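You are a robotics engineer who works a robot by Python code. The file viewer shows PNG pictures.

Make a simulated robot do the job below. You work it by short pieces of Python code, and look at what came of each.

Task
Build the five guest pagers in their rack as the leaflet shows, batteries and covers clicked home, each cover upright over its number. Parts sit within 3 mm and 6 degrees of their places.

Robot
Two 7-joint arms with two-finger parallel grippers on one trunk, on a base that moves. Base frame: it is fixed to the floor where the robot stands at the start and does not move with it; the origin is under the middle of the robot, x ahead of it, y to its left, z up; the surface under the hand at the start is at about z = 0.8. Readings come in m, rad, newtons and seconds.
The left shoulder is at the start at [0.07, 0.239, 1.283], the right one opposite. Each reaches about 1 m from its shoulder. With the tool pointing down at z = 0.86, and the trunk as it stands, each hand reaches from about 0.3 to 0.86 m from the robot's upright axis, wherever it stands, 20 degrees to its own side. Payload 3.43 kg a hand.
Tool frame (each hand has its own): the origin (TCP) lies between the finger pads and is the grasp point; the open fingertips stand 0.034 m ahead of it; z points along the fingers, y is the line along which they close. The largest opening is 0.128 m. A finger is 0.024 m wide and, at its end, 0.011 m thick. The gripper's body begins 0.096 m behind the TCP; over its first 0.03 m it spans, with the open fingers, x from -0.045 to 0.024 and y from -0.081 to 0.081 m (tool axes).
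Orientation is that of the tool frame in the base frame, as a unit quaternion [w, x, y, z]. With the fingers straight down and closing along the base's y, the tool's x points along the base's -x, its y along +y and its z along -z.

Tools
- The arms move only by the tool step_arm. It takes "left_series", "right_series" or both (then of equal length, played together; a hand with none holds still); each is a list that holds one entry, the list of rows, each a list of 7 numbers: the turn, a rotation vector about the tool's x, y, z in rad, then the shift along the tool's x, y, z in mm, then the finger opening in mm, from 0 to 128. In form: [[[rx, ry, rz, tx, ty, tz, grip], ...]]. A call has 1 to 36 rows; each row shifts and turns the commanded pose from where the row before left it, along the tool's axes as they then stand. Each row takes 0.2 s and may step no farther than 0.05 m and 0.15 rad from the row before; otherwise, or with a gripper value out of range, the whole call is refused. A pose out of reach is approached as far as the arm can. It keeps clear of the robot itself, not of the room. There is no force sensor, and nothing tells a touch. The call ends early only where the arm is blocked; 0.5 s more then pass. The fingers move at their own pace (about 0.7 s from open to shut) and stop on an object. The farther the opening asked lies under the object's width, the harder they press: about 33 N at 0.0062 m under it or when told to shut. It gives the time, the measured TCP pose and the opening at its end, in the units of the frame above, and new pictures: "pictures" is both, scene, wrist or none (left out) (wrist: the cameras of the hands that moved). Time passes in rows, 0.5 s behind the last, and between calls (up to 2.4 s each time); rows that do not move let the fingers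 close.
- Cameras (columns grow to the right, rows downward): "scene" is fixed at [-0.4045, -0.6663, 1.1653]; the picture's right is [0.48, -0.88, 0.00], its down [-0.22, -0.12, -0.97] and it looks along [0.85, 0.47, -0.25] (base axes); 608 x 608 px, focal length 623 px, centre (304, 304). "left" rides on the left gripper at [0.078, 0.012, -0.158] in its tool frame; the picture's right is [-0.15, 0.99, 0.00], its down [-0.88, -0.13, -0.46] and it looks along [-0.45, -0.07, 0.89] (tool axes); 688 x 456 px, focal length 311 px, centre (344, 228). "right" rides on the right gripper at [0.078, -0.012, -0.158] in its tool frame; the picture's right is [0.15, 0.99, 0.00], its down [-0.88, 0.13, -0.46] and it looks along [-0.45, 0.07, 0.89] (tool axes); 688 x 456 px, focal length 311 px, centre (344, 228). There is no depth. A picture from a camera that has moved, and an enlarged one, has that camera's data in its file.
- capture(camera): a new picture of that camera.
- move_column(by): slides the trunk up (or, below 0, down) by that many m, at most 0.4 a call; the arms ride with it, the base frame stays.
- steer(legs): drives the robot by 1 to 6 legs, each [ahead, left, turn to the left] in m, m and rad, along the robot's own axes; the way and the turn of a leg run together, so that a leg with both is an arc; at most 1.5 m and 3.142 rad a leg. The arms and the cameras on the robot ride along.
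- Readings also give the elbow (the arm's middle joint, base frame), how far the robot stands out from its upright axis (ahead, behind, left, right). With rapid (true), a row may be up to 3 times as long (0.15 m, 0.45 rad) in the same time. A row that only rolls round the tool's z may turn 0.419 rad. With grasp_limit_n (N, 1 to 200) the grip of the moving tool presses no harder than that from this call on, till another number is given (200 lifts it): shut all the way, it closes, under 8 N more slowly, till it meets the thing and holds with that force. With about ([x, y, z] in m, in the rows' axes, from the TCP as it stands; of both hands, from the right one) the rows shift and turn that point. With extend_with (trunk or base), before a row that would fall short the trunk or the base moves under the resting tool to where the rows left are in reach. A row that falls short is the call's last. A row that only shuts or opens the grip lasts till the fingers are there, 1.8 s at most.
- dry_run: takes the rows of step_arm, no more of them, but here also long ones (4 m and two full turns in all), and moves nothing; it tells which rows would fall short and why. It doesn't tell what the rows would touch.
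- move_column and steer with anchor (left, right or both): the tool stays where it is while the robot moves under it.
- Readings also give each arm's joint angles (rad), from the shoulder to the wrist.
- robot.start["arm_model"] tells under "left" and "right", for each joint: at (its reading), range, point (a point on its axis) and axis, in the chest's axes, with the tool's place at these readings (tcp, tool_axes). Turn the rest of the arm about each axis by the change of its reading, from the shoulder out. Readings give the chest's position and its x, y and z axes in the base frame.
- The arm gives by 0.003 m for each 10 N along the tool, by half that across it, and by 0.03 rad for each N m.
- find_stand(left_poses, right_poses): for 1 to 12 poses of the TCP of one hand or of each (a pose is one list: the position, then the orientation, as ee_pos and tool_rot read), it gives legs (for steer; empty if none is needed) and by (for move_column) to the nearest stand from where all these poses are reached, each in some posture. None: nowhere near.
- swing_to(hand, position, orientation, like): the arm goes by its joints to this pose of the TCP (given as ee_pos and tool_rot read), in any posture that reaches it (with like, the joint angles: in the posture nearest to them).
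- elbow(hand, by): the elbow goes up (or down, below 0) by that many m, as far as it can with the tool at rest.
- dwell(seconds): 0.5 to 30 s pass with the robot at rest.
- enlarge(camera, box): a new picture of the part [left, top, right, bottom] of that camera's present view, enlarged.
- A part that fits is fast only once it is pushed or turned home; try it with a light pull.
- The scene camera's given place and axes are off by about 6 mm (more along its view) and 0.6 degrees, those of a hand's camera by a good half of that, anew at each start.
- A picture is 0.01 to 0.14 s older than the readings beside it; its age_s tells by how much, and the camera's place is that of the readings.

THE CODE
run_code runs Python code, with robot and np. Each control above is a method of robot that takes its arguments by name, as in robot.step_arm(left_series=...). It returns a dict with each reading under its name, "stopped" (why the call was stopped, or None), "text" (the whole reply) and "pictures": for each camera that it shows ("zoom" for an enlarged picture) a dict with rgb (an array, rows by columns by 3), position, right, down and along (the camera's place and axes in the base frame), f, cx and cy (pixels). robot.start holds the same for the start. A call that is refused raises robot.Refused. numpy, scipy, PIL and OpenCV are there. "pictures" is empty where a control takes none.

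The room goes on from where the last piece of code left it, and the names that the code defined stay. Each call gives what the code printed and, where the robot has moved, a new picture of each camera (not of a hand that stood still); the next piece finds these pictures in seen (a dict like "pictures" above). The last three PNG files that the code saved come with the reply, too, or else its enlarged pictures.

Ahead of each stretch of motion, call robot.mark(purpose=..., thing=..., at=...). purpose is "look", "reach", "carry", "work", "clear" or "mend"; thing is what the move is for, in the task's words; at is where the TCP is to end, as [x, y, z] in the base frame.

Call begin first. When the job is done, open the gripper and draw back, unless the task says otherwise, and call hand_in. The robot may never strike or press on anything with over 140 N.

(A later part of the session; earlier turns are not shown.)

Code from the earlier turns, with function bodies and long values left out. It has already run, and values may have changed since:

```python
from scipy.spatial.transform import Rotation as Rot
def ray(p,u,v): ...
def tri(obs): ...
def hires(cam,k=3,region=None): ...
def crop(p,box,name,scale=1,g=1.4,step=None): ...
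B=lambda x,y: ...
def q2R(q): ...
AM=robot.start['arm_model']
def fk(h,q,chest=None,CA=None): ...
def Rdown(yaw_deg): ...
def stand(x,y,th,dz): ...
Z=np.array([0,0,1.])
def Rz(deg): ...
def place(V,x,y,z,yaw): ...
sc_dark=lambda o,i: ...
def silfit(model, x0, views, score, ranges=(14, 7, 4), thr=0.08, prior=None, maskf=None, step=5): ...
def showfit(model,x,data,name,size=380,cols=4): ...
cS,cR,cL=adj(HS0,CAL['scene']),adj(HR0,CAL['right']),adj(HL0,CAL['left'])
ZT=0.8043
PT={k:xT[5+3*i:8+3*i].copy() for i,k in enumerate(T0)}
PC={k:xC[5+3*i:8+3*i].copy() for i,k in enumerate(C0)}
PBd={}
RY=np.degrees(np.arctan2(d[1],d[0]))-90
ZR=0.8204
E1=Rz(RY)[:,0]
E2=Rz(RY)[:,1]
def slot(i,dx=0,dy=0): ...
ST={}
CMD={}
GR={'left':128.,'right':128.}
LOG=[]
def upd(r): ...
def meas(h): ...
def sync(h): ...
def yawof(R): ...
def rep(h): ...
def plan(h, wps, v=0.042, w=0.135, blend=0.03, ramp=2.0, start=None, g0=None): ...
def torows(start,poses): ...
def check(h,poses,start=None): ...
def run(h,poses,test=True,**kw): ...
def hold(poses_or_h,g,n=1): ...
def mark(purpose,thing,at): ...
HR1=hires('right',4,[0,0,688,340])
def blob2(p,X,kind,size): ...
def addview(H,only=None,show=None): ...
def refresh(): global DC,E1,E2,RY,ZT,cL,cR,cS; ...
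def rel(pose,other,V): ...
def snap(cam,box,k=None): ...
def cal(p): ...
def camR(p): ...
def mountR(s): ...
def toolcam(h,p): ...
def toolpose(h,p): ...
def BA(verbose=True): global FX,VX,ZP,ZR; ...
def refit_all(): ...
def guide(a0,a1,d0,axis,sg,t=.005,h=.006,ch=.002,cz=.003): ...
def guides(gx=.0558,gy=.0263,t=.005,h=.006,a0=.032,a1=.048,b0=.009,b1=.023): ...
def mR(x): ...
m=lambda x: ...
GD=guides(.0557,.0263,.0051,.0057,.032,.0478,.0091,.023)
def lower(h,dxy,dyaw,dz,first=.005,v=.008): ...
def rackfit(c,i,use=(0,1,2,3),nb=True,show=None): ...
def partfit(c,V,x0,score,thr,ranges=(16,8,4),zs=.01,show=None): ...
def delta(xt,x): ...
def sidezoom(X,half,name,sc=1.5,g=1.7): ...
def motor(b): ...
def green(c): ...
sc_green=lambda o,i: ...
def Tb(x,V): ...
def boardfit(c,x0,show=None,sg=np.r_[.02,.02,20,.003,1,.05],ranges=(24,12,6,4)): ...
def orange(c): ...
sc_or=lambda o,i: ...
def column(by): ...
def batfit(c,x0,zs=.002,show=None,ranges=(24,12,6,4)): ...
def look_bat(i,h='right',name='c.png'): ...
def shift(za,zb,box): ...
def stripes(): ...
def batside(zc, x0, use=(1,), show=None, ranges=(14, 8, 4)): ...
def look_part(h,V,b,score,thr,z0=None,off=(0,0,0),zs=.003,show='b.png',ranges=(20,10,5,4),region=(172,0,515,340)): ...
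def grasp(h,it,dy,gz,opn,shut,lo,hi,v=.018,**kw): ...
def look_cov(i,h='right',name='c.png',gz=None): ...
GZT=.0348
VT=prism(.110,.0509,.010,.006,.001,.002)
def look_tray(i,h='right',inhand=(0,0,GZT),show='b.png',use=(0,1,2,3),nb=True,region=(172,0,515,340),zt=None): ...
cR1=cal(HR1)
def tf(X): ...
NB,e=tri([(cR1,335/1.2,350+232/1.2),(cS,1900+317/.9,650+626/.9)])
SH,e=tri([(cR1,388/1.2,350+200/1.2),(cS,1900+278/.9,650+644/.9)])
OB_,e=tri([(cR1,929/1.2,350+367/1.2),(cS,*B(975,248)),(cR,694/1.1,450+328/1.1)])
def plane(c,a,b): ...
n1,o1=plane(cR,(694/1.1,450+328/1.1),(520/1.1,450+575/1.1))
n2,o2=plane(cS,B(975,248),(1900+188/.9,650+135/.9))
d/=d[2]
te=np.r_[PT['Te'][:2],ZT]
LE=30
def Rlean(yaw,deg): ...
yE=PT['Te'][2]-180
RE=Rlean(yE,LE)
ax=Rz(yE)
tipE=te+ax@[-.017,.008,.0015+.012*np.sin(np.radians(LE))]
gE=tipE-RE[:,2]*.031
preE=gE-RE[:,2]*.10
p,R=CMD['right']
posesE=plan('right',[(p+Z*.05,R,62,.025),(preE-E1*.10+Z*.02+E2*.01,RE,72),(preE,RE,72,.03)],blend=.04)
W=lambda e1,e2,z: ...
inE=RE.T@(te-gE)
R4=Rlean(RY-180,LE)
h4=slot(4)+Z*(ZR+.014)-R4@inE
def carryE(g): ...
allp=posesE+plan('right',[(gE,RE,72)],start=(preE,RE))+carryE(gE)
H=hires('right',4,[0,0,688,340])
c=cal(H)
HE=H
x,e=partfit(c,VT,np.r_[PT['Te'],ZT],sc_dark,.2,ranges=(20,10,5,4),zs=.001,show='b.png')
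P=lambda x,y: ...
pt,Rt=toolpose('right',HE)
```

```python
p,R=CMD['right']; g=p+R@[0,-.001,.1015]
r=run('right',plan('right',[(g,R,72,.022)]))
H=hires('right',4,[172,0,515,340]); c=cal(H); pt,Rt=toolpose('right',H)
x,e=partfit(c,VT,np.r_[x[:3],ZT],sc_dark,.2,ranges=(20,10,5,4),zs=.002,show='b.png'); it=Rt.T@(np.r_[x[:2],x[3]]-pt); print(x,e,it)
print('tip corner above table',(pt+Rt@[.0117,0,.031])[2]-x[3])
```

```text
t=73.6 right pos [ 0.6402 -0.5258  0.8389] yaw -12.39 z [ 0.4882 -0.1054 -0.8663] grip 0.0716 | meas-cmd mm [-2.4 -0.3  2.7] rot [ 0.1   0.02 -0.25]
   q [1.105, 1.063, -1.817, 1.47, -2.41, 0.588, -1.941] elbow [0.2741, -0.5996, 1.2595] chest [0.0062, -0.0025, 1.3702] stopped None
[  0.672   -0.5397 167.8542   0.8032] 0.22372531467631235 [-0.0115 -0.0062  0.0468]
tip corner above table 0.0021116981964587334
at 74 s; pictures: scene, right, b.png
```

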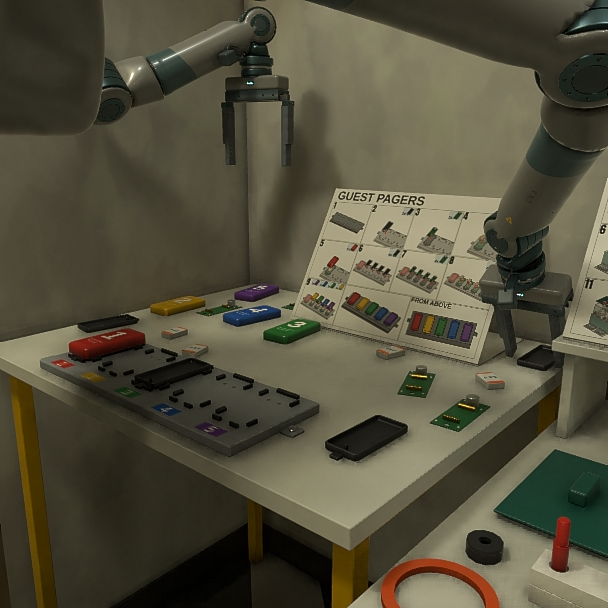

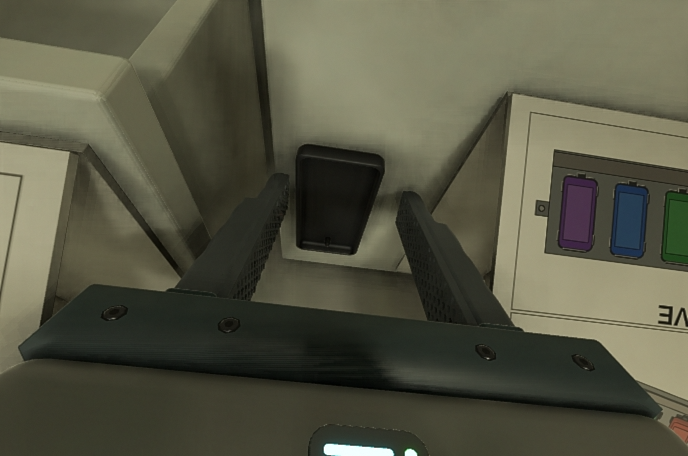

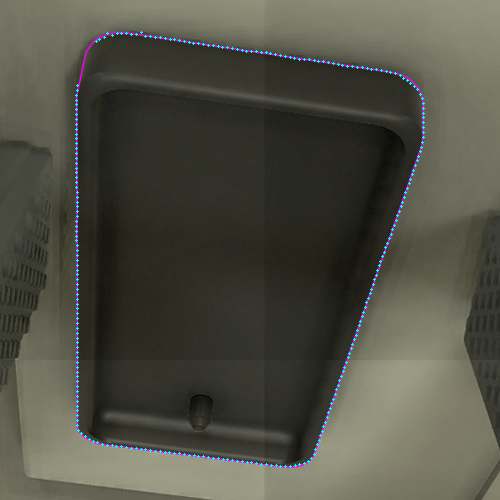

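```python
r=run('right',hold('right',40,1),test=False); assert .046<ST['right_grip_width']<.053
H=hires('right',4,[172,0,515,340]); c=cal(H); pt,Rt=toolpose('right',H)
x0=pt+Rt@[-.0115,0,.0468]
x,e=partfit(c,VT,np.r_[x0[:2],x[2],ZT],sc_dark,.2,ranges=(20,10,5,4),zs=.002); inE=Rt.T@(np.r_[x[:2],x[3]]-pt); print(x,e,inE)
h4=slot(4)+Z*(ZR+.015)-R4@inE
mark('carry','tray for pager 4',h4-Z*.015)
r=run('right',carryE(CMD['right'][0]))
H,d=look_tray(4,inhand=inE,use=(0,1,4,5,6),region=(0,0,688,340))
crop(H,[800,200,2000,1200],'a.png',.9,1.8)
```

```text
t=74.2 right pos [ 0.6396 -0.5262  0.8393] yaw -12.04 z [ 0.4912 -0.1104 -0.864 ] grip 0.05 | meas-cmd mm [-3.  -0.7  3.1] rot [-0.31 -0.16 -0.11]
   q [1.101, 1.065, -1.812, 1.478, -2.429, 0.599, -1.927] elbow [0.277, -0.5987, 1.2581] chest [0.0061, -0.0024, 1.3702] stopped None
[  0.6747  -0.5349 166.7813   0.8032] 0.5634099230501173 [-0.0127 -0.0004  0.0483]
t=81.3 right pos [ 0.293  -0.16    0.8699] yaw 167.66 z [-0.4859  0.107  -0.8674] grip 0.05 | meas-cmd mm [-0.2  2.   0.3] rot [-0.   -0.17 -0.04]
   q [0.857, 0.738, -1.595, 2.079, -1.759, 1.4, 1.534] elbow [0.3231, -0.502, 1.1547] chest [0.0054, -0.0019, 1.3752] stopped None
res 0.38 0.57 tray-slot [-2.384   1.656  15.2054 -1.078 ] in tool [-12.8998  -0.3531  49.2461]
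at 81 s; pictures: scene, right, c.png, b.png, a.png
```

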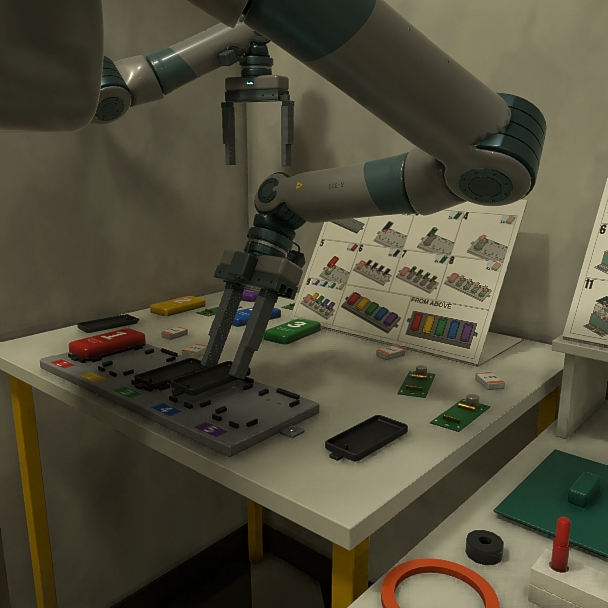

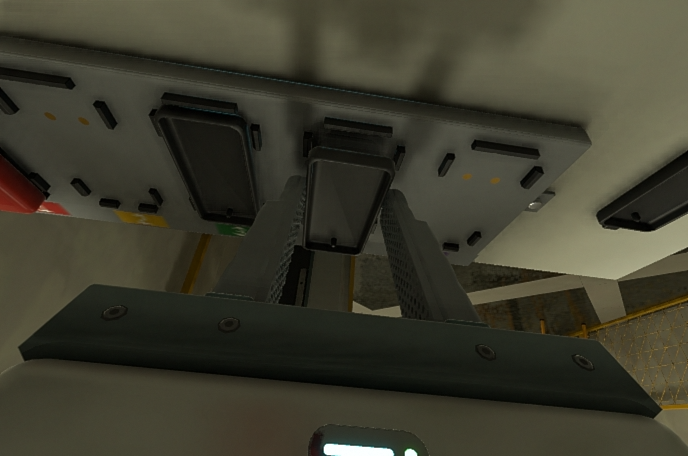

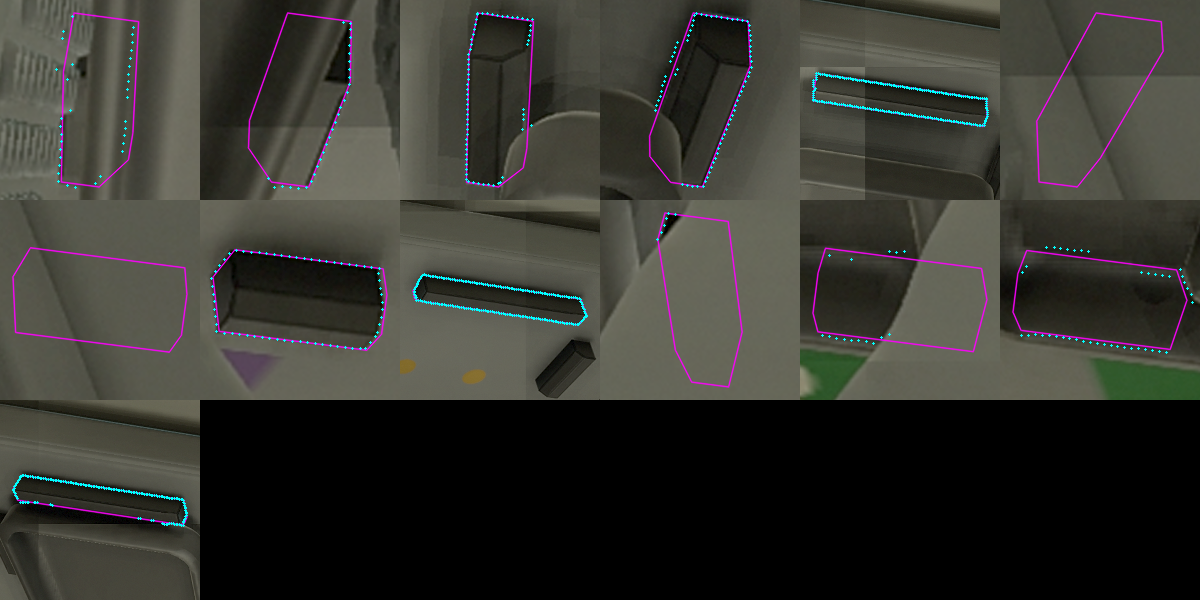

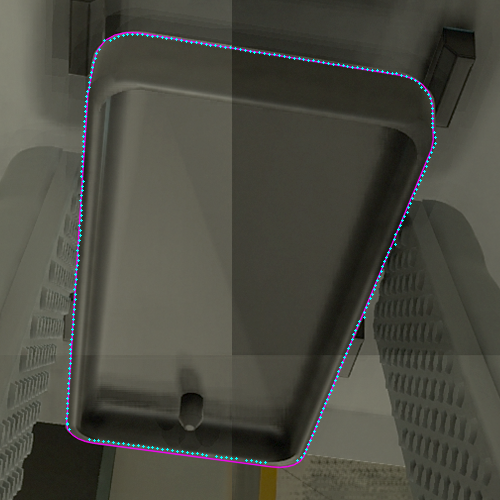

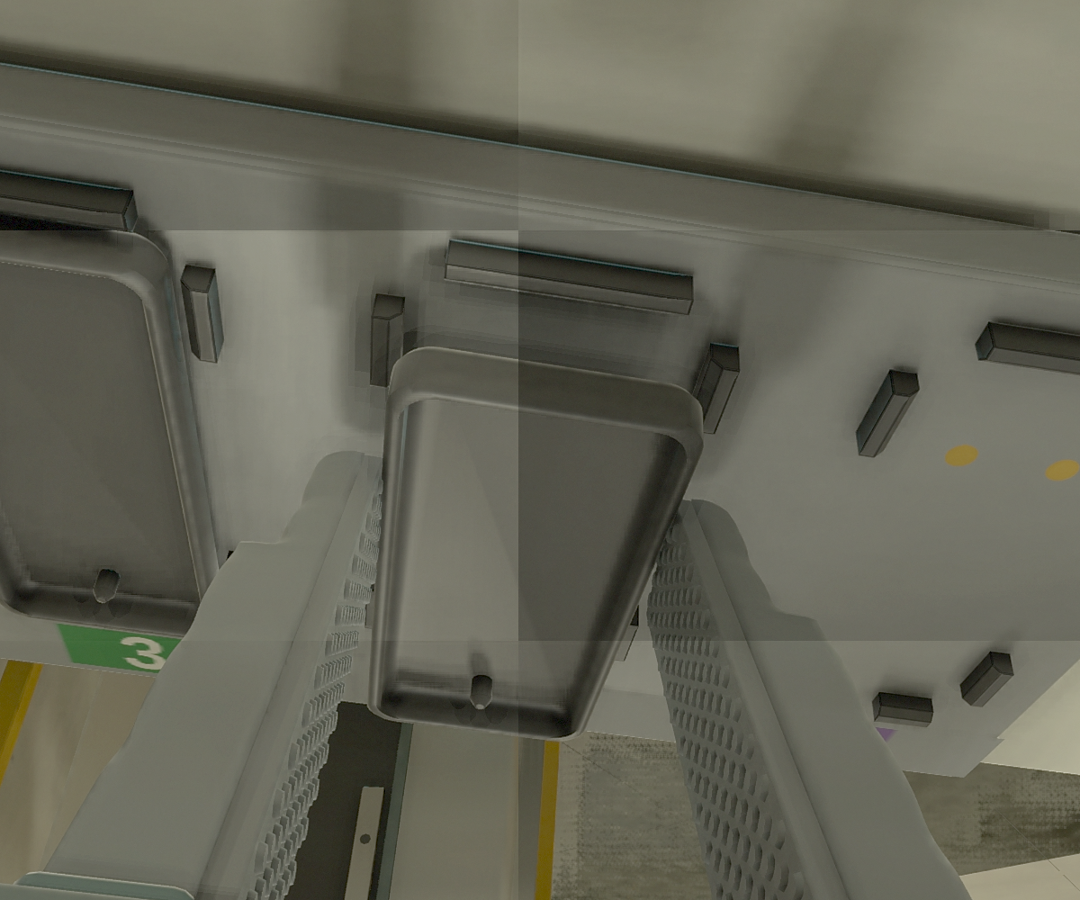

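```python
def toslot(c,xr):
    # the same picture with the camera given in the slot's frame
    q=dict(c); Rr=Rz(xr[2]).T; q['position']=Rr@(np.array(c['position'])-np.r_[xr[:2],xr[3]])
    for k in('right','down','along'): q[k]=Rr@np.array(c[k])
    return q
def scenereg(zc,i,objs):
    def mR(x): return [place(GD[j]+[0,-.09*(k-i),0],x[0],x[1],ZR,RY) for k,j in objs]
    x,dat,e=silfit(mR,slot(i)[:2],[(zc,n) for n in range(len(objs))],sc_dark,ranges=(8,4),thr=.12,step=3)
    print('scene rack offset',Rz(RY).T@np.r_[x-slot(i)[:2],0]*1000,e); return np.r_[x,RY,ZR]
def T6(x,V): return V@Rot.from_euler('xyz',x[3:6],degrees=True).as_matrix().T+x[:3]
def fit6(views,V,x0,score,thr,show=None,ranges=(12,8,4)):
    m=lambda x:[T6(x,V)]
    x,dat,e=silfit(m,x0,[(v,0) for v in views],score,ranges=ranges,thr=thr)
    if show: showfit(m,x,dat,show,600)
    print('pose mm',x[:3]*1000,'roll pitch yaw',x[3:],'res %.2f'%e); return x
c=cal(H); xr,e=rackfit(c,4,use=(4,5,6)); z=sidezoom(slot(4)+Z*(ZR+.015),60,'a.png'); zc=cal(z)
xs=scenereg(zc,4,[(4,1),(4,2),(4,3),(5,0),(5,4),(5,6),(4,5)])
x6=fit6([toslot(c,xr),toslot(zc,xs)],VT,np.r_[d[:3]/1000,0,0,d[3]],sc_dark,.12,'b.png')
```

```text
scene rack offset [-0.1443 -0.1516  0.    ] 0.25342611771993356
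pose mm [-0.7247  1.752  15.9464] roll pitch yaw [ 0.3661 -1.0333 -1.0818] res 0.61
at 81 s; pictures: a.png, b.png
```

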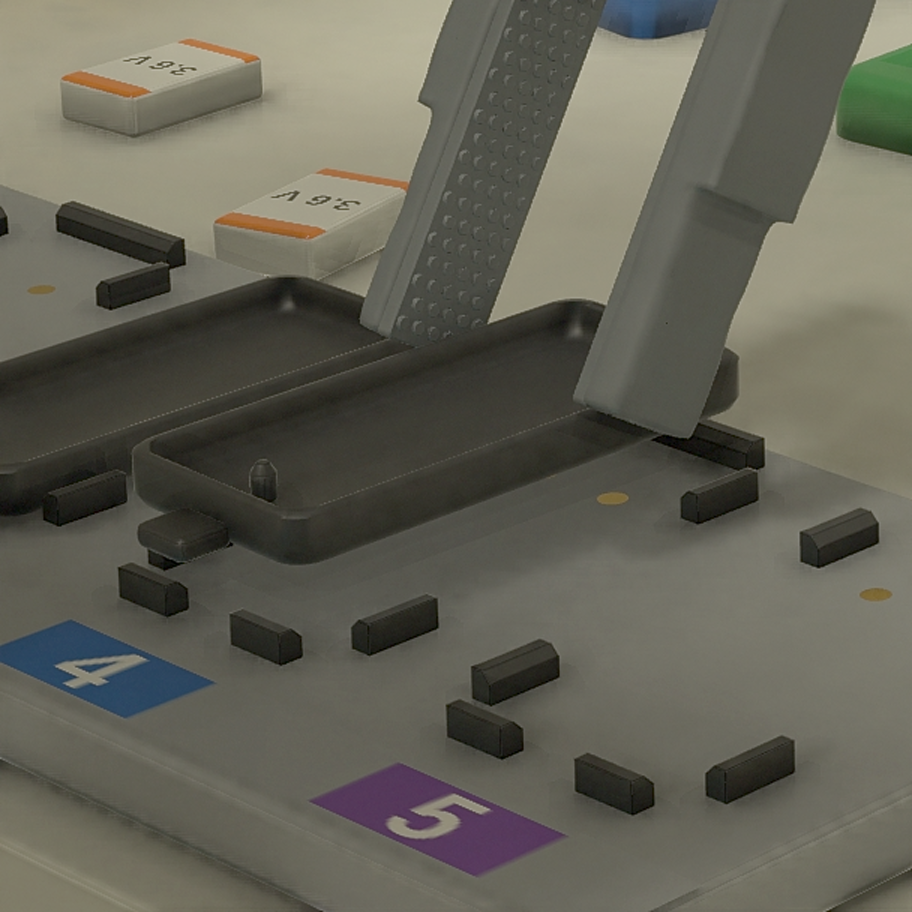

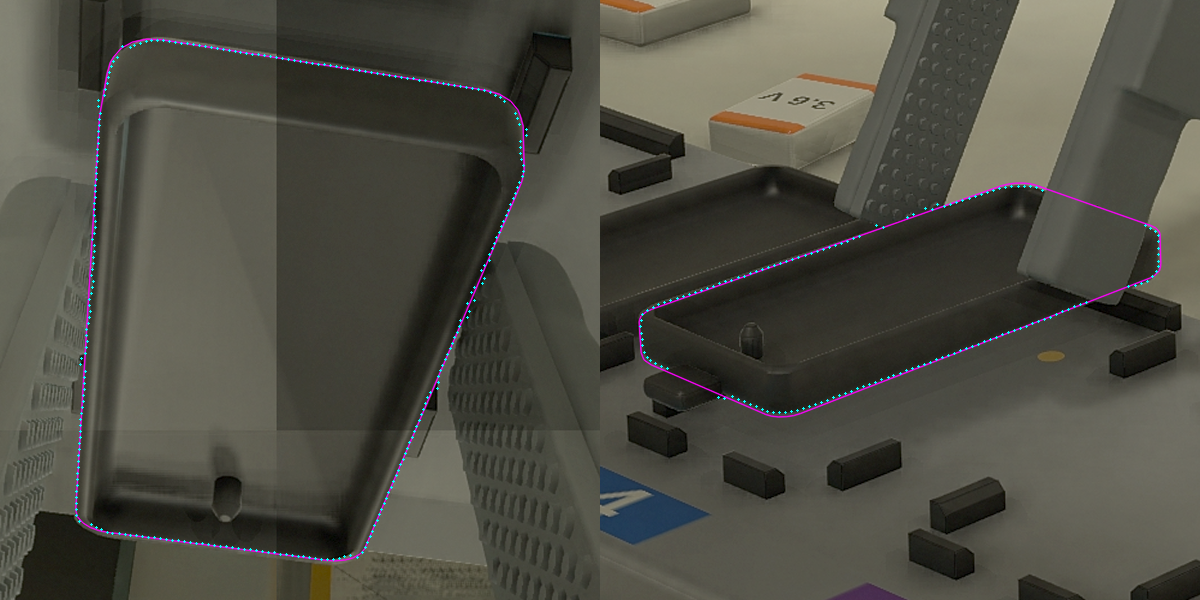

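```python
def servo(h,x6,i,goal,first=.005,v=.008):
    # x6: part's pose in the slot frame; goal: wanted position there, level and square
    p,R=CMD[h]; Rr=Rz(RY); o=slot(i)+Z*ZR; c=o+Rr@x6[:3]
    dR=Rr@Rot.from_euler('xyz',x6[3:6],degrees=True).as_matrix().T@Rr.T
    p2=o+Rr@np.array(goal)+dR@(p-c); R2=dR@R; mid=p2.copy(); mid[2]=p[2]-first
    return plan(h,[(mid,R2,GR[h],v),(p2,R2,GR[h],v*.7)],blend=.002)
r=run('right',servo('right',x6,4,(0,0,-.0003)))
H=hires('right',4,[0,0,688,340]); c=cal(H); xr,e=rackfit(c,4,use=(4,5,6)); z=sidezoom(slot(4)+Z*(ZR+.015),60,'a.png'); zc=cal(z)
x6=fit6([toslot(c,xr),toslot(zc,xs)],VT,np.zeros(6),sc_dark,.12,'b.png')
```

```text
t=82.5 right pos [ 0.2941 -0.1618  0.8546] yaw 168.19 z [-0.5021  0.0959 -0.8595] grip 0.05 | meas-cmd mm [-0.3  1.3  1.9] rot [-0.15 -0.28 -0.31]
   q [0.843, 0.724, -1.604, 2.028, -1.759, 1.396, 1.491] elbow [0.3251, -0.4987, 1.145] chest [0.005, -0.0019, 1.3752] stopped None
pose mm [-0.6076 -0.5605  0.8901] roll pitch yaw [ 0.1617 -0.0528 -0.0294] res 0.70
at 83 s; pictures: scene, right, a.png, b.png
```

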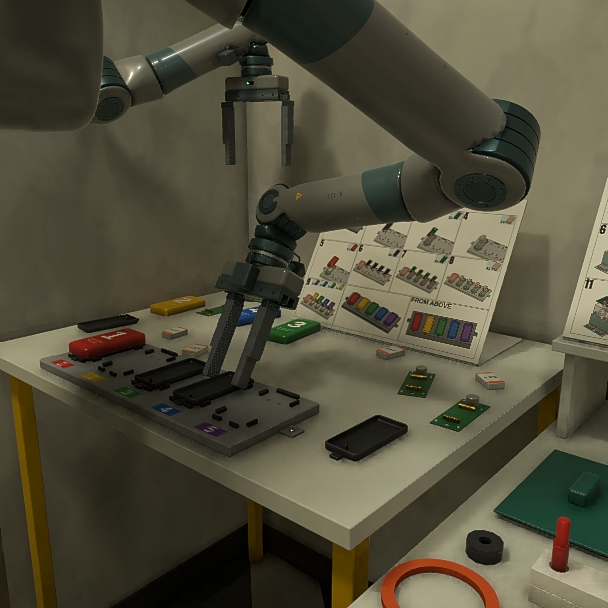

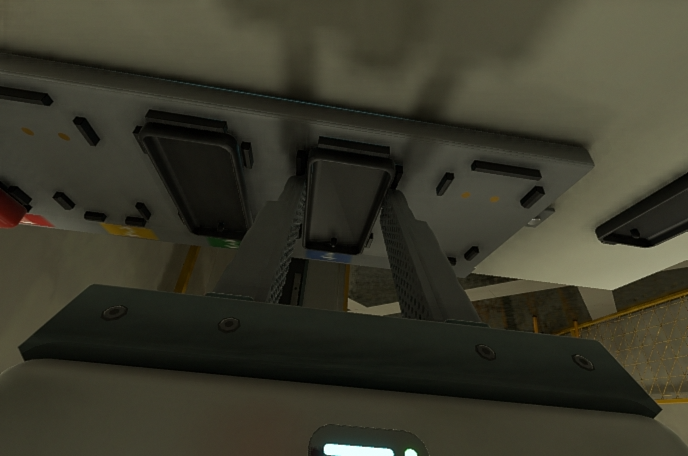

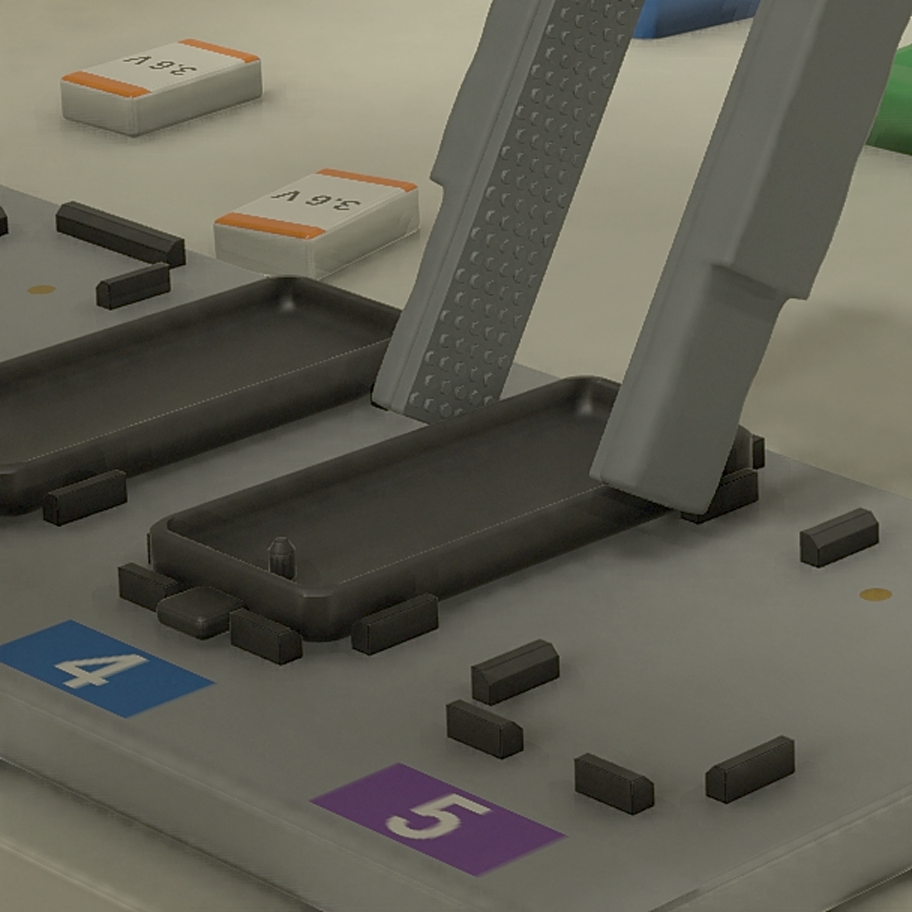

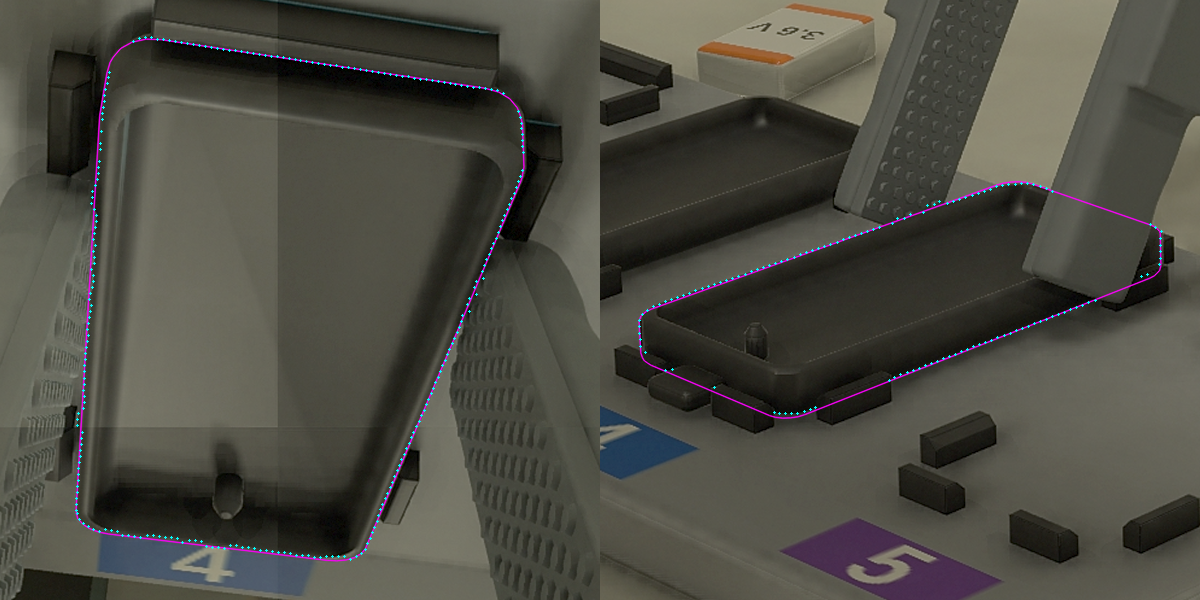

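```python
mark('clear','tray for pager 4',CMD['right'][0]+Z*.04); r=run('right',hold('right',62,1),test=False)
b=PT['Ta']; RA=Rdown(b[2]); gA=np.r_[b[:2],ZT+GZT]+Rz(b[2])@[.008,0,0]; p,R=CMD['right']
def pathA(zh): return plan('right',[(p+Z*.05+E1*.01,R,62,.025),(W(.385,.20,.915),RA,64),(gA+Z*.055,RA,64,.03),(gA+Z*zh,RA,64,.02)],blend=.025)
for zh in(.04,.028,.014,0): print(zh,check('right',pathA(zh)))
```

```text
t=83.1 right pos [ 0.2931 -0.1613  0.8534] yaw 168.19 z [-0.5021  0.0959 -0.8595] grip 0.0623 | meas-cmd mm [-1.3  1.8  0.7] rot [-0.15 -0.28 -0.31]
   q [0.841, 0.724, -1.606, 2.028, -1.763, 1.395, 1.492] elbow [0.3251, -0.4987, 1.145] chest [0.0054, -0.0019, 1.3751] stopped None
0.04 every row is in reach
0.028 every row is in reach
0.014 every row is in reach
0 every row is in reach
at 83 s; pictures: scene, right
```

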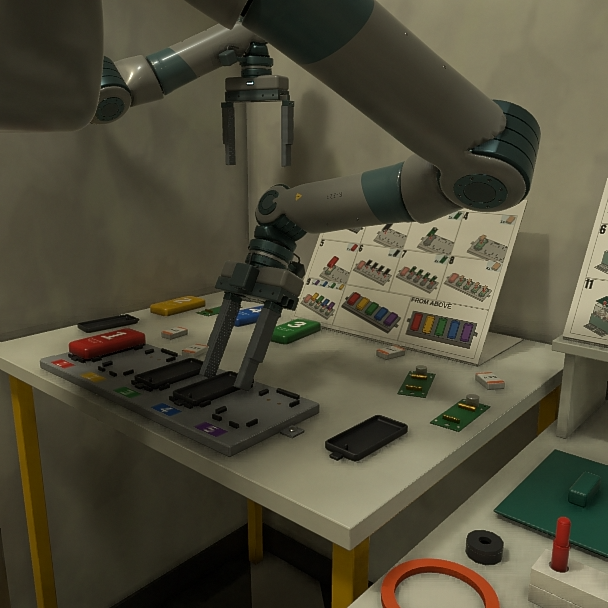

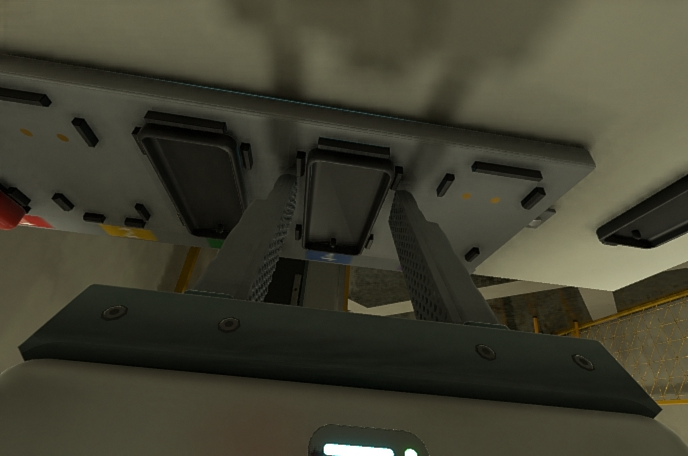

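```python
mark('reach','tray for pager 2',gA)
r=run('right',pathA(.028))
H,x,it,dy=look_part('right',VT,b,sc_dark,.2,off=(.008,0,0))
```

```text
t=87.8 right pos [0.4584 0.2666 0.8659] yaw 159.61 z [ 0.0016 -0.0023 -1.    ] grip 0.0639 | meas-cmd mm [ 1.4 -0.  -0.1] rot [-0.13 -0.09 -0.11]
   q [1.0, -0.351, -1.637, 1.087, -2.117, 1.45, 1.847] elbow [0.3994, -0.065, 1.1609] chest [0.0068, 0.0007, 1.375] stopped None
fit [  0.4646   0.264  159.7784   0.8028] res 0.39 in tool [-1.1533 -0.0055 63.2377] dyaw 0.11
at 88 s; pictures: scene, right, b.png
```

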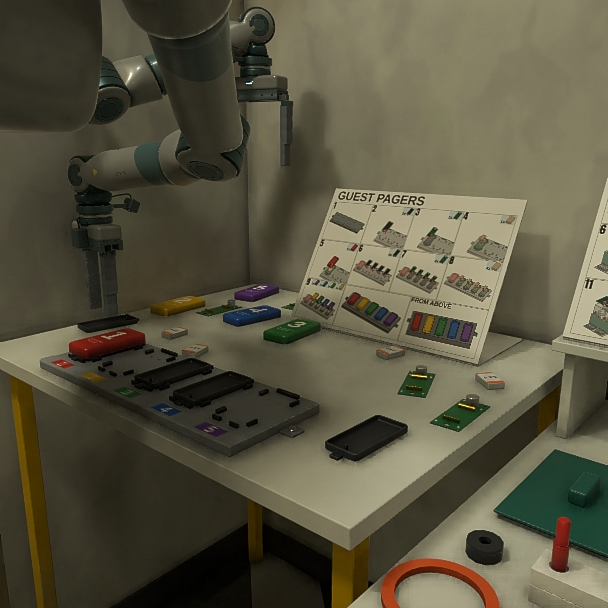

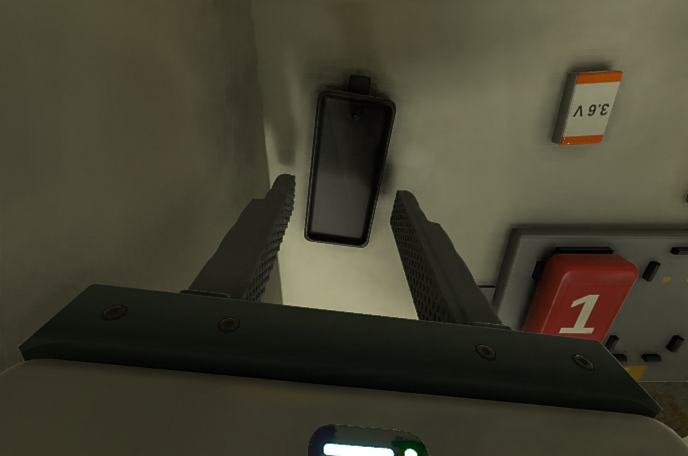

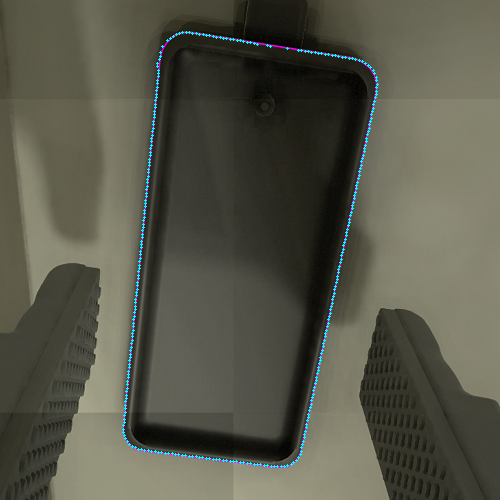

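```python
g,R=grasp('right',it,dy,GZT,64,40,.046,.053)
tgt=slot(2,.007)+Z*(ZR+GZT+.015); mark('carry','tray for pager 2',tgt-Z*.015)
poses=plan('right',[(g+Z*.04-E2*.005,R,40,.025),(W(.385,.29,.905),Rdown(175),40),(W(.35,.18,.908),Rdown(-100),40),(tgt+Z*.028,Rdown(RY),40),(tgt,Rdown(RY),40,.015)],blend=.025)
r=run('right',poses)
H,d=look_tray(2,inhand=(.007,0,.036))
```

```text
t=89.9 right pos [0.4578 0.2683 0.838 ] yaw 159.61 z [ 0.0009 -0.0063 -1.    ] grip 0.0499 | meas-cmd mm [1.8 1.3 0.4] rot [-0.36 -0.05 -0.22]
   q [1.021, -0.375, -1.756, 1.012, -2.033, 1.34, 1.847] elbow [0.3964, -0.0524, 1.1686] chest [0.0067, 0.0008, 1.3745] stopped None
t=96.8 right pos [0.3042 0.0203 0.8681] yaw -12.52 z [ 0.  0. -1.] grip 0.0499 | meas-cmd mm [-0.1  0.1 -0.8] rot [ 0.    0.   -0.19]
   q [1.386, -0.023, -2.292, 2.119, -2.161, 1.103, -0.565] elbow [0.4867, -0.2045, 1.2737] chest [0.0065, 0.0002, 1.3766] stopped None
res 0.53 0.46 tray-slot [-0.0602 -0.5628 15.7643 -0.0774] in tool [ 7.4639  0.0306 34.8851]
at 97 s; pictures: scene, right, c.png, b.png
```

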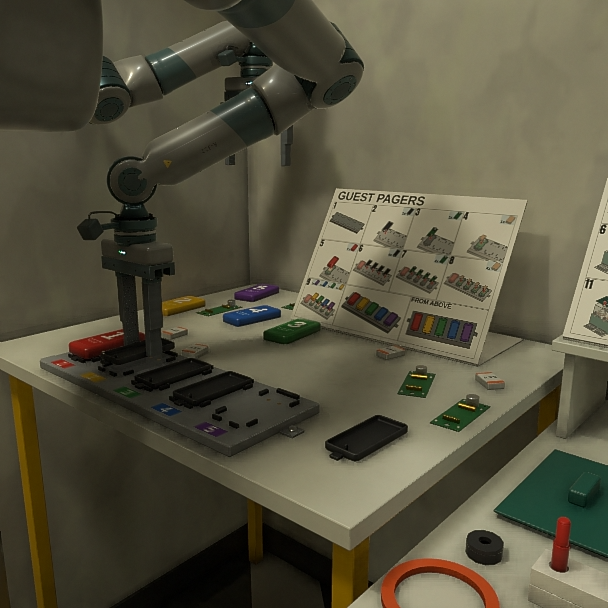

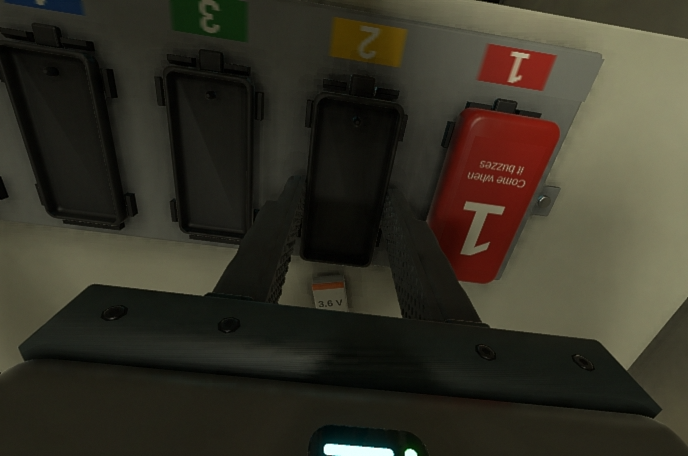

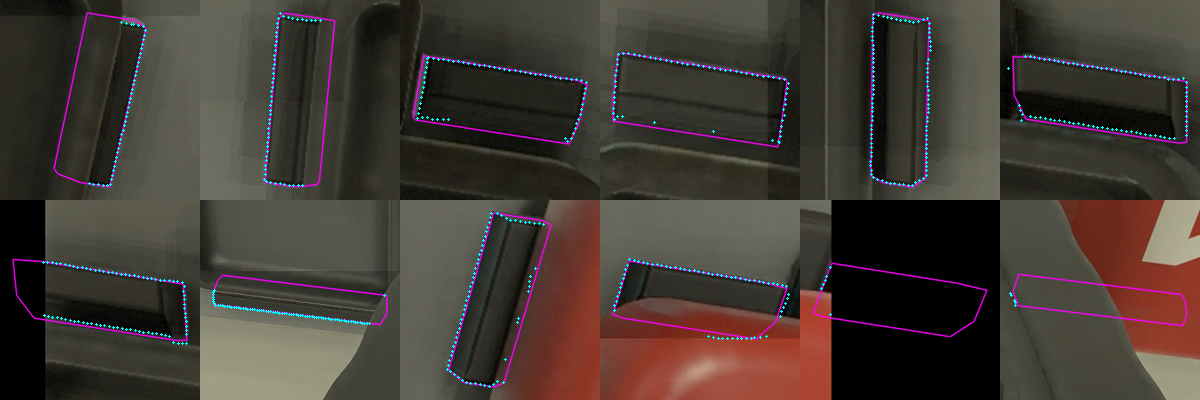

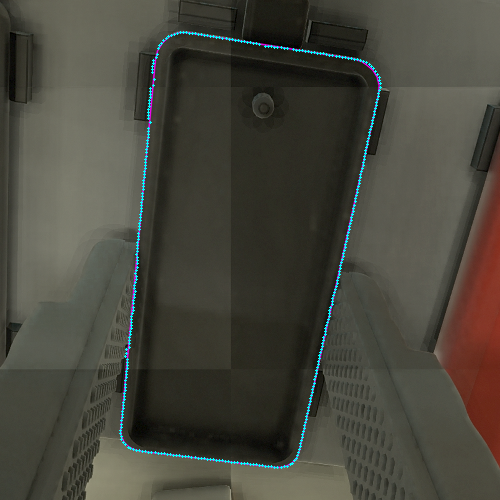

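```python
r=run('right',lower('right',(0,.00055),.08,.0158))
H,d=look_tray(2,inhand=(.007,0,.035),show=None); z=sidezoom(slot(2)+Z*(ZR+.01),55,'a.png')
if abs(d[0])<1.3 and abs(d[1])<1.2 and d[2]<1.5:
    mark('clear','tray for pager 2',CMD['right'][0]+Z*.04); r=run('right',hold('right',62,1),test=False)
def chestof(L): return np.array(L['chest position']),np.array(L['chest axes']).T
def follow(h,q,poses,chest,CA,Wt=np.ones(7),pull=0,qref=None):
    q=np.array(q,float); lo,hi=np.array(AM[h]['range']).T; out=[]
    for p,R in poses:
        for it in range(4):
            t,Rt,pts,axs=fk(h,q,chest,CA)
            e=np.r_[p-t,0.3*Rot.from_matrix(R@Rt.T).as_rotvec()]; J=np.vstack([np.cross(axs,t-pts).T,0.3*axs.T])
            Jp=(J*Wt).T@np.linalg.inv((J*Wt)@J.T+1e-6*np.eye(6)); dq=Jp@e
            if pull and it==0: dq+=(np.eye(7)-Jp@J)@(pull*(qref-q))
            q=np.clip(q+dq,lo,hi)
        out.append(q.copy())
    return np.array(out)
for a,b_ in zip(LOG[:-1],LOG[1:]):
    pa,pb=np.array(a['right_ee_pos']),np.array(b_['right_ee_pos'])
    if np.linalg.norm(pa-pb)<.08 or abs(a['chest position'][2]-b_['chest position'][2])>.02: continue
    Ra,Rb=q2R(a['right_tool_rot']),q2R(b_['right_tool_rot']); rv=Rot.from_matrix(Ra.T@Rb).as_rotvec()
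    if np.linalg.norm(rv)>2.5: continue
    ps=[(pa+(pb-pa)*s,Ra@Rot.from_rotvec(rv*s).as_matrix()) for s in np.linspace(0,1,30)]
    q=follow('right',a['right_joint angles'],ps,*chestof(a))[-1]
    print(b_['t'],'pred elbow',fk('right',q,*chestof(b_))[2][3],'real',fk('right',b_['right_joint angles'],*chestof(b_))[2][3],'q3',q[2].round(2),b_['right_joint angles'][2],a['right_joint angles'][2])
```

```text
t=98.3 right pos [0.3049 0.0209 0.8525] yaw -12.40 z [-0.0022 -0.0018 -1.    ] grip 0.0499 | meas-cmd mm [ 0.5  0.1 -0.6] rot [-0.1   0.13 -0.16]
   q [1.325, 0.009, -2.258, 2.087, -2.178, 1.143, -0.621] elbow [0.4813, -0.2177, 1.2488] chest [0.0065, 0.0002, 1.3725] stopped None
res 0.54 0.46 tray-slot [ 0.2348  1.0571 -0.4663 -0.0098] in tool [ 7.378   0.0698 35.2455]
t=99.1 right pos [0.3051 0.0231 0.8514] yaw -12.29 z [ 0.0038 -0.0024 -1.    ] grip 0.0621 | meas-cmd mm [ 0.7  2.3 -1.7] rot [-0.14 -0.22 -0.05]
   q [1.321, 0.003, -2.26, 2.089, -2.183, 1.152, -0.613] elbow [0.4809, -0.2145, 1.2466] chest [0.0066, 0.0006, 1.3724] stopped None
6.3 pred elbow [ 0.4136 -0.1563  1.1528] real [ 0.423  -0.1604  1.1652] q3 -1.54 -1.606 -1.213
10.0 pred elbow [ 0.3954 -0.2193  1.1165] real [ 0.3954 -0.2161  1.1167] q3 -1.75 -1.759 -1.62
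15.8 pred elbow [ 0.3087 -0.5645  1.2466] real [ 0.3032 -0.5647  1.2387] q3 -1.78 -1.735 -1.777
21.4 pred elbow [ 0.4032 -0.2274  1.1267] real [ 0.4103 -0.2267  1.1357] q3 -1.7 -1.737 -1.742
26.8 pred elbow [ 0.4029 -0.0486  1.201 ] real [ 0.4027 -0.049   1.2003] q3 -1.92 -1.918 -1.754
33.0 pred elbow [ 0.4044 -0.2146  1.1071] real [ 0.4083 -0.2089  1.1127] q3 -1.74 -1.765 -1.913
46.0 pred elbow [ 0.3652 -0.4873  1.1838] real [ 0.3618 -0.4883  1.1801] q3 -1.55 -1.525 -1.768
51.4 pred elbow [ 0.4076 -0.213   1.1113] real [ 0.4096 -0.2118  1.1139] q3 -1.73 -1.74 -1.539
59.7 pred elbow [ 0.4707 -0.3042  1.233 ] real [ 0.468  -0.3057  1.2263] q3 -1.93 -1.897 -1.763
65.3 pred elbow [ 0.3629 -0.3925  1.1028] real [ 0.369  -0.3881  1.1071] q3 -1.78 -1.813 -1.918
71.2 pred elbow [ 0.2282 -0.6344  1.303 ] real [ 0.2229 -0.6372  1.3073] q3 -1.81 -1.815 -1.824
73.6 pred elbow [ 0.2824 -0.5971  1.258 ] real [ 0.2775 -0.5996  1.257 ] q3 -1.84 -1.817 -1.815
87.8 pred elbow [ 0.3973 -0.0577  1.162 ] real [ 0.3988 -0.0601  1.1623] q3 -1.63 -1.637 -1.606
at 99 s; pictures: scene, right, a.png
```

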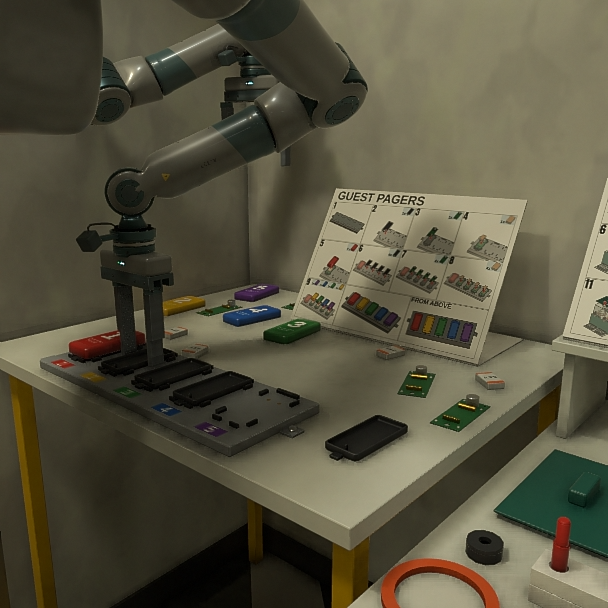

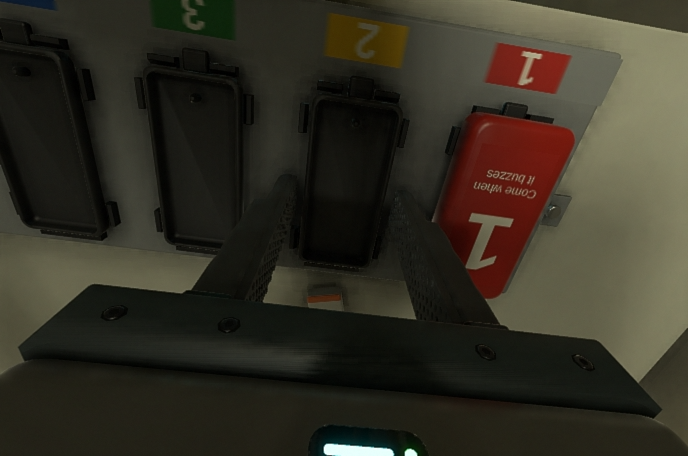

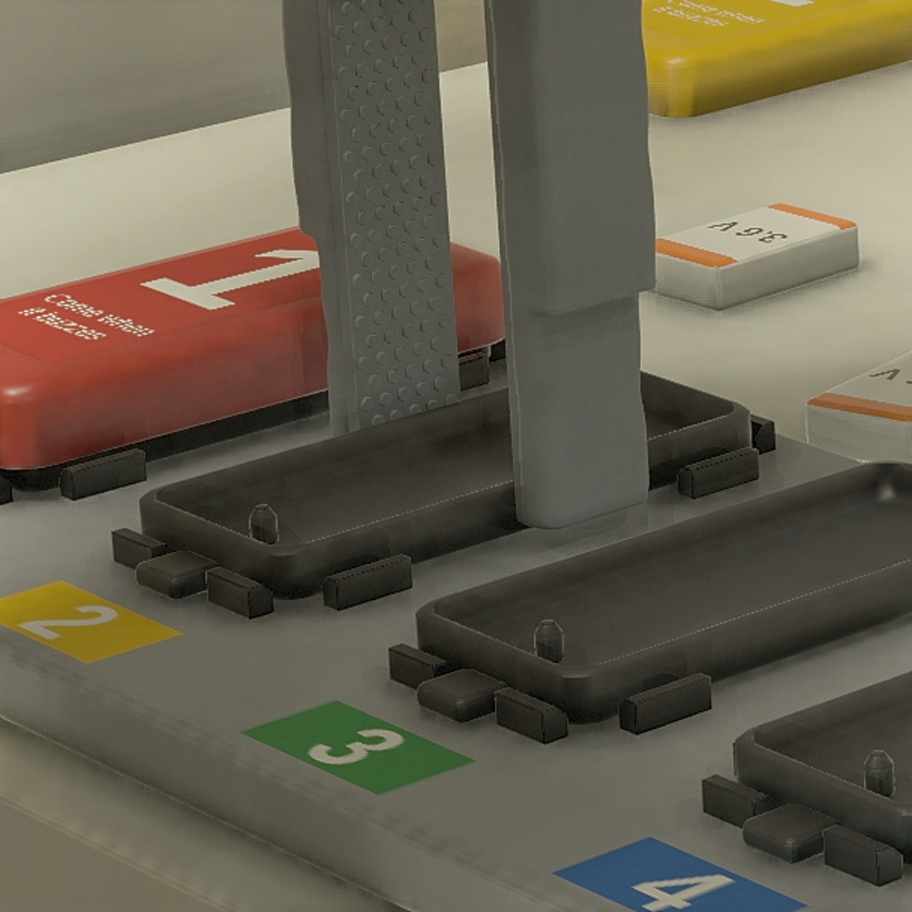

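```python
def follow(h,q,poses,chest,CA,mg=0.0):
    q=np.array(q,float); lo,hi=np.array(AM[h]['range']).T; lo=lo+mg;hi=hi-mg; out=[];err=[]
    for ps in poses:
        p,R=ps[:2]
        for it in range(8):
            t,Rt,pts,axs=fk(h,q,chest,CA)
            e=np.r_[p-t,0.3*Rot.from_matrix(R@Rt.T).as_rotvec()]
            if np.linalg.norm(e)<2e-4: break
            J=np.vstack([np.cross(axs,t-pts).T,0.3*axs.T]); free=np.ones(7,bool)
            for k in range(3):
                Jf=J*free; dq=Jf.T@np.linalg.solve(Jf@Jf.T+2e-5*np.eye(6),e)
                bad=((q<=lo+1e-6)&(dq<0))|((q>=hi-1e-6)&(dq>0))
                if not bad.any(): break
                free&=~bad
            m=np.abs(dq).max()
            if m>.15: dq*=.15/m
            q=np.clip(q+dq,lo,hi)
        out.append((q.copy(),fk(h,q,chest,CA)[2])); err.append(np.linalg.norm(e))
    return out,np.array(err)
def sim(h,q,wps,stn,start=None,label=''):
    ch,CA=stand(*stn) if len(stn)==4 else stn
    if start is None: t,Rt,_,_=fk(h,q,ch,CA); start=(t,Rt)
    ps=plan(h,wps,start=start); o,err=follow(h,q,ps,ch,CA); el=np.array([a[1][3] for a in o]); Q=np.array([a[0] for a in o])
    print(f'  {label:10s} maxerr {err.max()*1000:.0f} elbow e2 max {(el@E2).max():.3f} zmin {el[:,2].min():.3f} end',tf(el[-1]),'q',Q[-1].round(2))
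    return Q[-1]
qL=np.array(ST['left_joint angles'])
mA=motor(PBd['Ba']);mB_=motor(PBd['Bb']); print(tf(mA),tf(mB_))
def seqL(stn,sa,sb):
    print(stn); q=qL.copy(); yA,yB=PBd['Ba'][2],PBd['Bb'][2]
    q=sim('left',q,[(mB_+Z*.90,Rdown(yB),0),(mB_+Z*.843,Rdown(yB),0)],stn,label='to Bb')
    q=sim('left',q,[(mB_+Z*.90,Rdown(yB),0),(W(.58,.05,.9),Rdown(RY),0),(slot(sb,.036)+Z*.9,Rdown(RY),0),(slot(sb,.036)+Z*.862,Rdown(RY),0)],stn,label='to slot')
    q=sim('left',q,[(slot(sb,.036)+Z*.9,Rdown(RY),0),(W(.58,.05,.9),Rdown(RY),0),(W(.68,.18,.9),Rdown(RY),0),(mA+Z*.89,Rdown(yA),0),(mA+Z*.843,Rdown(yA),0)],stn,label='to Ba')
    q=sim('left',q,[(mA+Z*.89,Rdown(yA),0),(W(.68,.18,.9),Rdown(RY),0),(W(.58,.05,.9),Rdown(RY),0),(slot(sa,.036)+Z*.9,Rdown(RY),0),(slot(sa,.036)+Z*.862,Rdown(RY),0)],stn,label='to slot')
    c2=np.r_[PC['c2'][:2],0]; y2=PC['c2'][2]
    q=sim('left',q,[(slot(sa,.036)+Z*.9,Rdown(RY),0),(W(.58,.05,.9),Rdown(RY),0),(c2+Z*.89,Rdown(y2),0),(c2+Z*.84,Rdown(y2),0)],stn,label='to c2')
    q=sim('left',q,[(c2+Z*.9,Rdown(y2),0),(W(.55,.1,.9),Rdown(RY),0),(slot(2)+Z*.9,Rdown(RY),0),(slot(2)+Z*.86,Rdown(RY),0)],stn,label='to slot2')
for stn in [(0,0,-22,.03),(0.02,-0.04,-18,.03),(0.06,-0.04,-12,.03),(0.06,-0.10,-12,.03)]: seqL(stn,3,2)
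```

```text
[0.8222 0.1767 0.    ] [0.6647 0.2801 0.    ]
(0, 0, -22, 0.03)
  to Bb      maxerr 0 elbow e2 max 0.468 zmin 1.074 end [0.3798 0.4623 1.0743] q [ 0.68  0.76 -0.75  1.52  0.97 -1.64  0.64]
  to slot    maxerr 0 elbow e2 max 0.468 zmin 1.000 end [0.344  0.4077 0.9999] q [ 0.53  0.61 -1.24  2.45  0.76 -1.94  1.71]
  to Ba      maxerr 0 elbow e2 max 0.410 zmin 1.002 end [0.5045 0.2723 1.1447] q [ 1.11  0.33 -1.04  0.62  1.02 -1.42  0.44]
  to slot    maxerr 0 elbow e2 max 0.411 zmin 0.995 end [0.3889 0.3098 0.9948] q [ 0.67  0.38 -1.37  2.31  0.8  -1.95  1.85]
  to c2      maxerr 0 elbow e2 max 0.571 zmin 0.998 end [0.3218 0.5661 1.1565] q [ 0.69  1.11 -1.05  1.79  1.16 -1.37  0.82]
  to slot2   maxerr 13 elbow e2 max 0.573 zmin 1.007 end [0.3564 0.4033 1.007 ] q [ 0.59  0.6  -1.41  2.51  0.73 -1.91  1.86]
(0.02, -0.04, -18, 0.03)
  to Bb      maxerr 0 elbow e2 max 0.458 zmin 1.073 end [0.3738 0.4525 1.073 ] q [ 0.68  0.76 -0.77  1.55  0.97 -1.64  0.61]
  to slot    maxerr 8 elbow e2 max 0.459 zmin 1.001 end [0.3325 0.4087 1.0013] q [ 0.51  0.64 -1.27  2.51  0.73 -1.93  1.67]
  to Ba      maxerr 8 elbow e2 max 0.408 zmin 1.004 end [0.5063 0.283  1.136 ] q [ 1.09  0.36 -1.07  0.75  1.04 -1.45  0.47]
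  to slot    maxerr 0 elbow e2 max 0.408 zmin 0.995 end [0.3915 0.3093 0.9949] q [ 0.66  0.4  -1.44  2.38  0.78 -1.95  1.86]
  to c2      maxerr 0 elbow e2 max 0.558 zmin 0.998 end [0.3134 0.5531 1.1629] q [ 0.73  1.12 -1.11  1.8   1.17 -1.35  0.78]
  to slot2   maxerr 30 elbow e2 max 0.560 zmin 1.026 end [0.3744 0.4003 1.0279] q [ 0.67  0.63 -1.56  2.51  0.74 -1.82  1.87]
(0.06, -0.04, -12, 0.03)
  to Bb      maxerr 0 elbow e2 max 0.468 zmin 1.058 end [0.3806 0.4625 1.0581] q [ 0.7   0.67 -0.83  1.62  0.93 -1.69  0.64]
  to slot    maxerr 11 elbow e2 max 0.468 zmin 0.999 end [0.3627 0.4055 0.9992] q [ 0.61  0.53 -1.47  2.51  0.72 -1.94  1.76]
  to Ba      maxerr 10 elbow e2 max 0.427 zmin 1.003 end [0.5177 0.3123 1.1362] q [ 1.11  0.3  -1.21  0.86  1.1  -1.44  0.57]
  to slot    maxerr 0 elbow e2 max 0.427 zmin 0.995 end [0.4141 0.3034 0.9948] q [ 0.71  0.28 -1.58  2.37  0.78 -1.95  1.93]
  to c2      maxerr 0 elbow e2 max 0.574 zmin 0.998 end [0.3245 0.5693 1.1566] q [ 0.84  1.04 -1.25  1.86  1.14 -1.37  0.84]
  to slot2   maxerr 32 elbow e2 max 0.576 zmin 1.017 end [0.3984 0.39   1.0185] q [ 0.74  0.49 -1.71  2.51  0.73 -1.85  1.95]
(0.06, -0.1, -12, 0.03)
  to Bb      maxerr 0 elbow e2 max 0.446 zmin 1.073 end [0.3669 0.4402 1.0726] q [ 0.66  0.77 -0.79  1.62  0.98 -1.64  0.57]
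  to slot    maxerr 36 elbow e2 max 0.447 zmin 1.002 end [0.3227 0.4045 1.0062] q [ 0.49  0.69 -1.33  2.51  0.71 -1.89  1.58]
  to Ba      maxerr 39 elbow e2 max 0.412 zmin 1.010 end [0.5129 0.3024 1.1327] q [ 1.08  0.41 -1.18  0.95  1.11 -1.45  0.54]
  to slot    maxerr 7 elbow e2 max 0.412 zmin 0.995 end [0.3979 0.3077 0.9947] q [ 0.66  0.43 -1.56  2.49  0.73 -1.95  1.88]
  to c2      maxerr 7 elbow e2 max 0.539 zmin 0.997 end [0.3048 0.5339 1.177 ] q [ 0.8   1.14 -1.23  1.83  1.18 -1.3   0.72]
  to slot2   maxerr 58 elbow e2 max 0.541 zmin 1.069 end [0.4274 0.3874 1.0781] q [ 0.9   0.64 -1.92  2.51  0.72 -1.62  1.96]
at 99 s; pictures: none, as the robot has not moved
```

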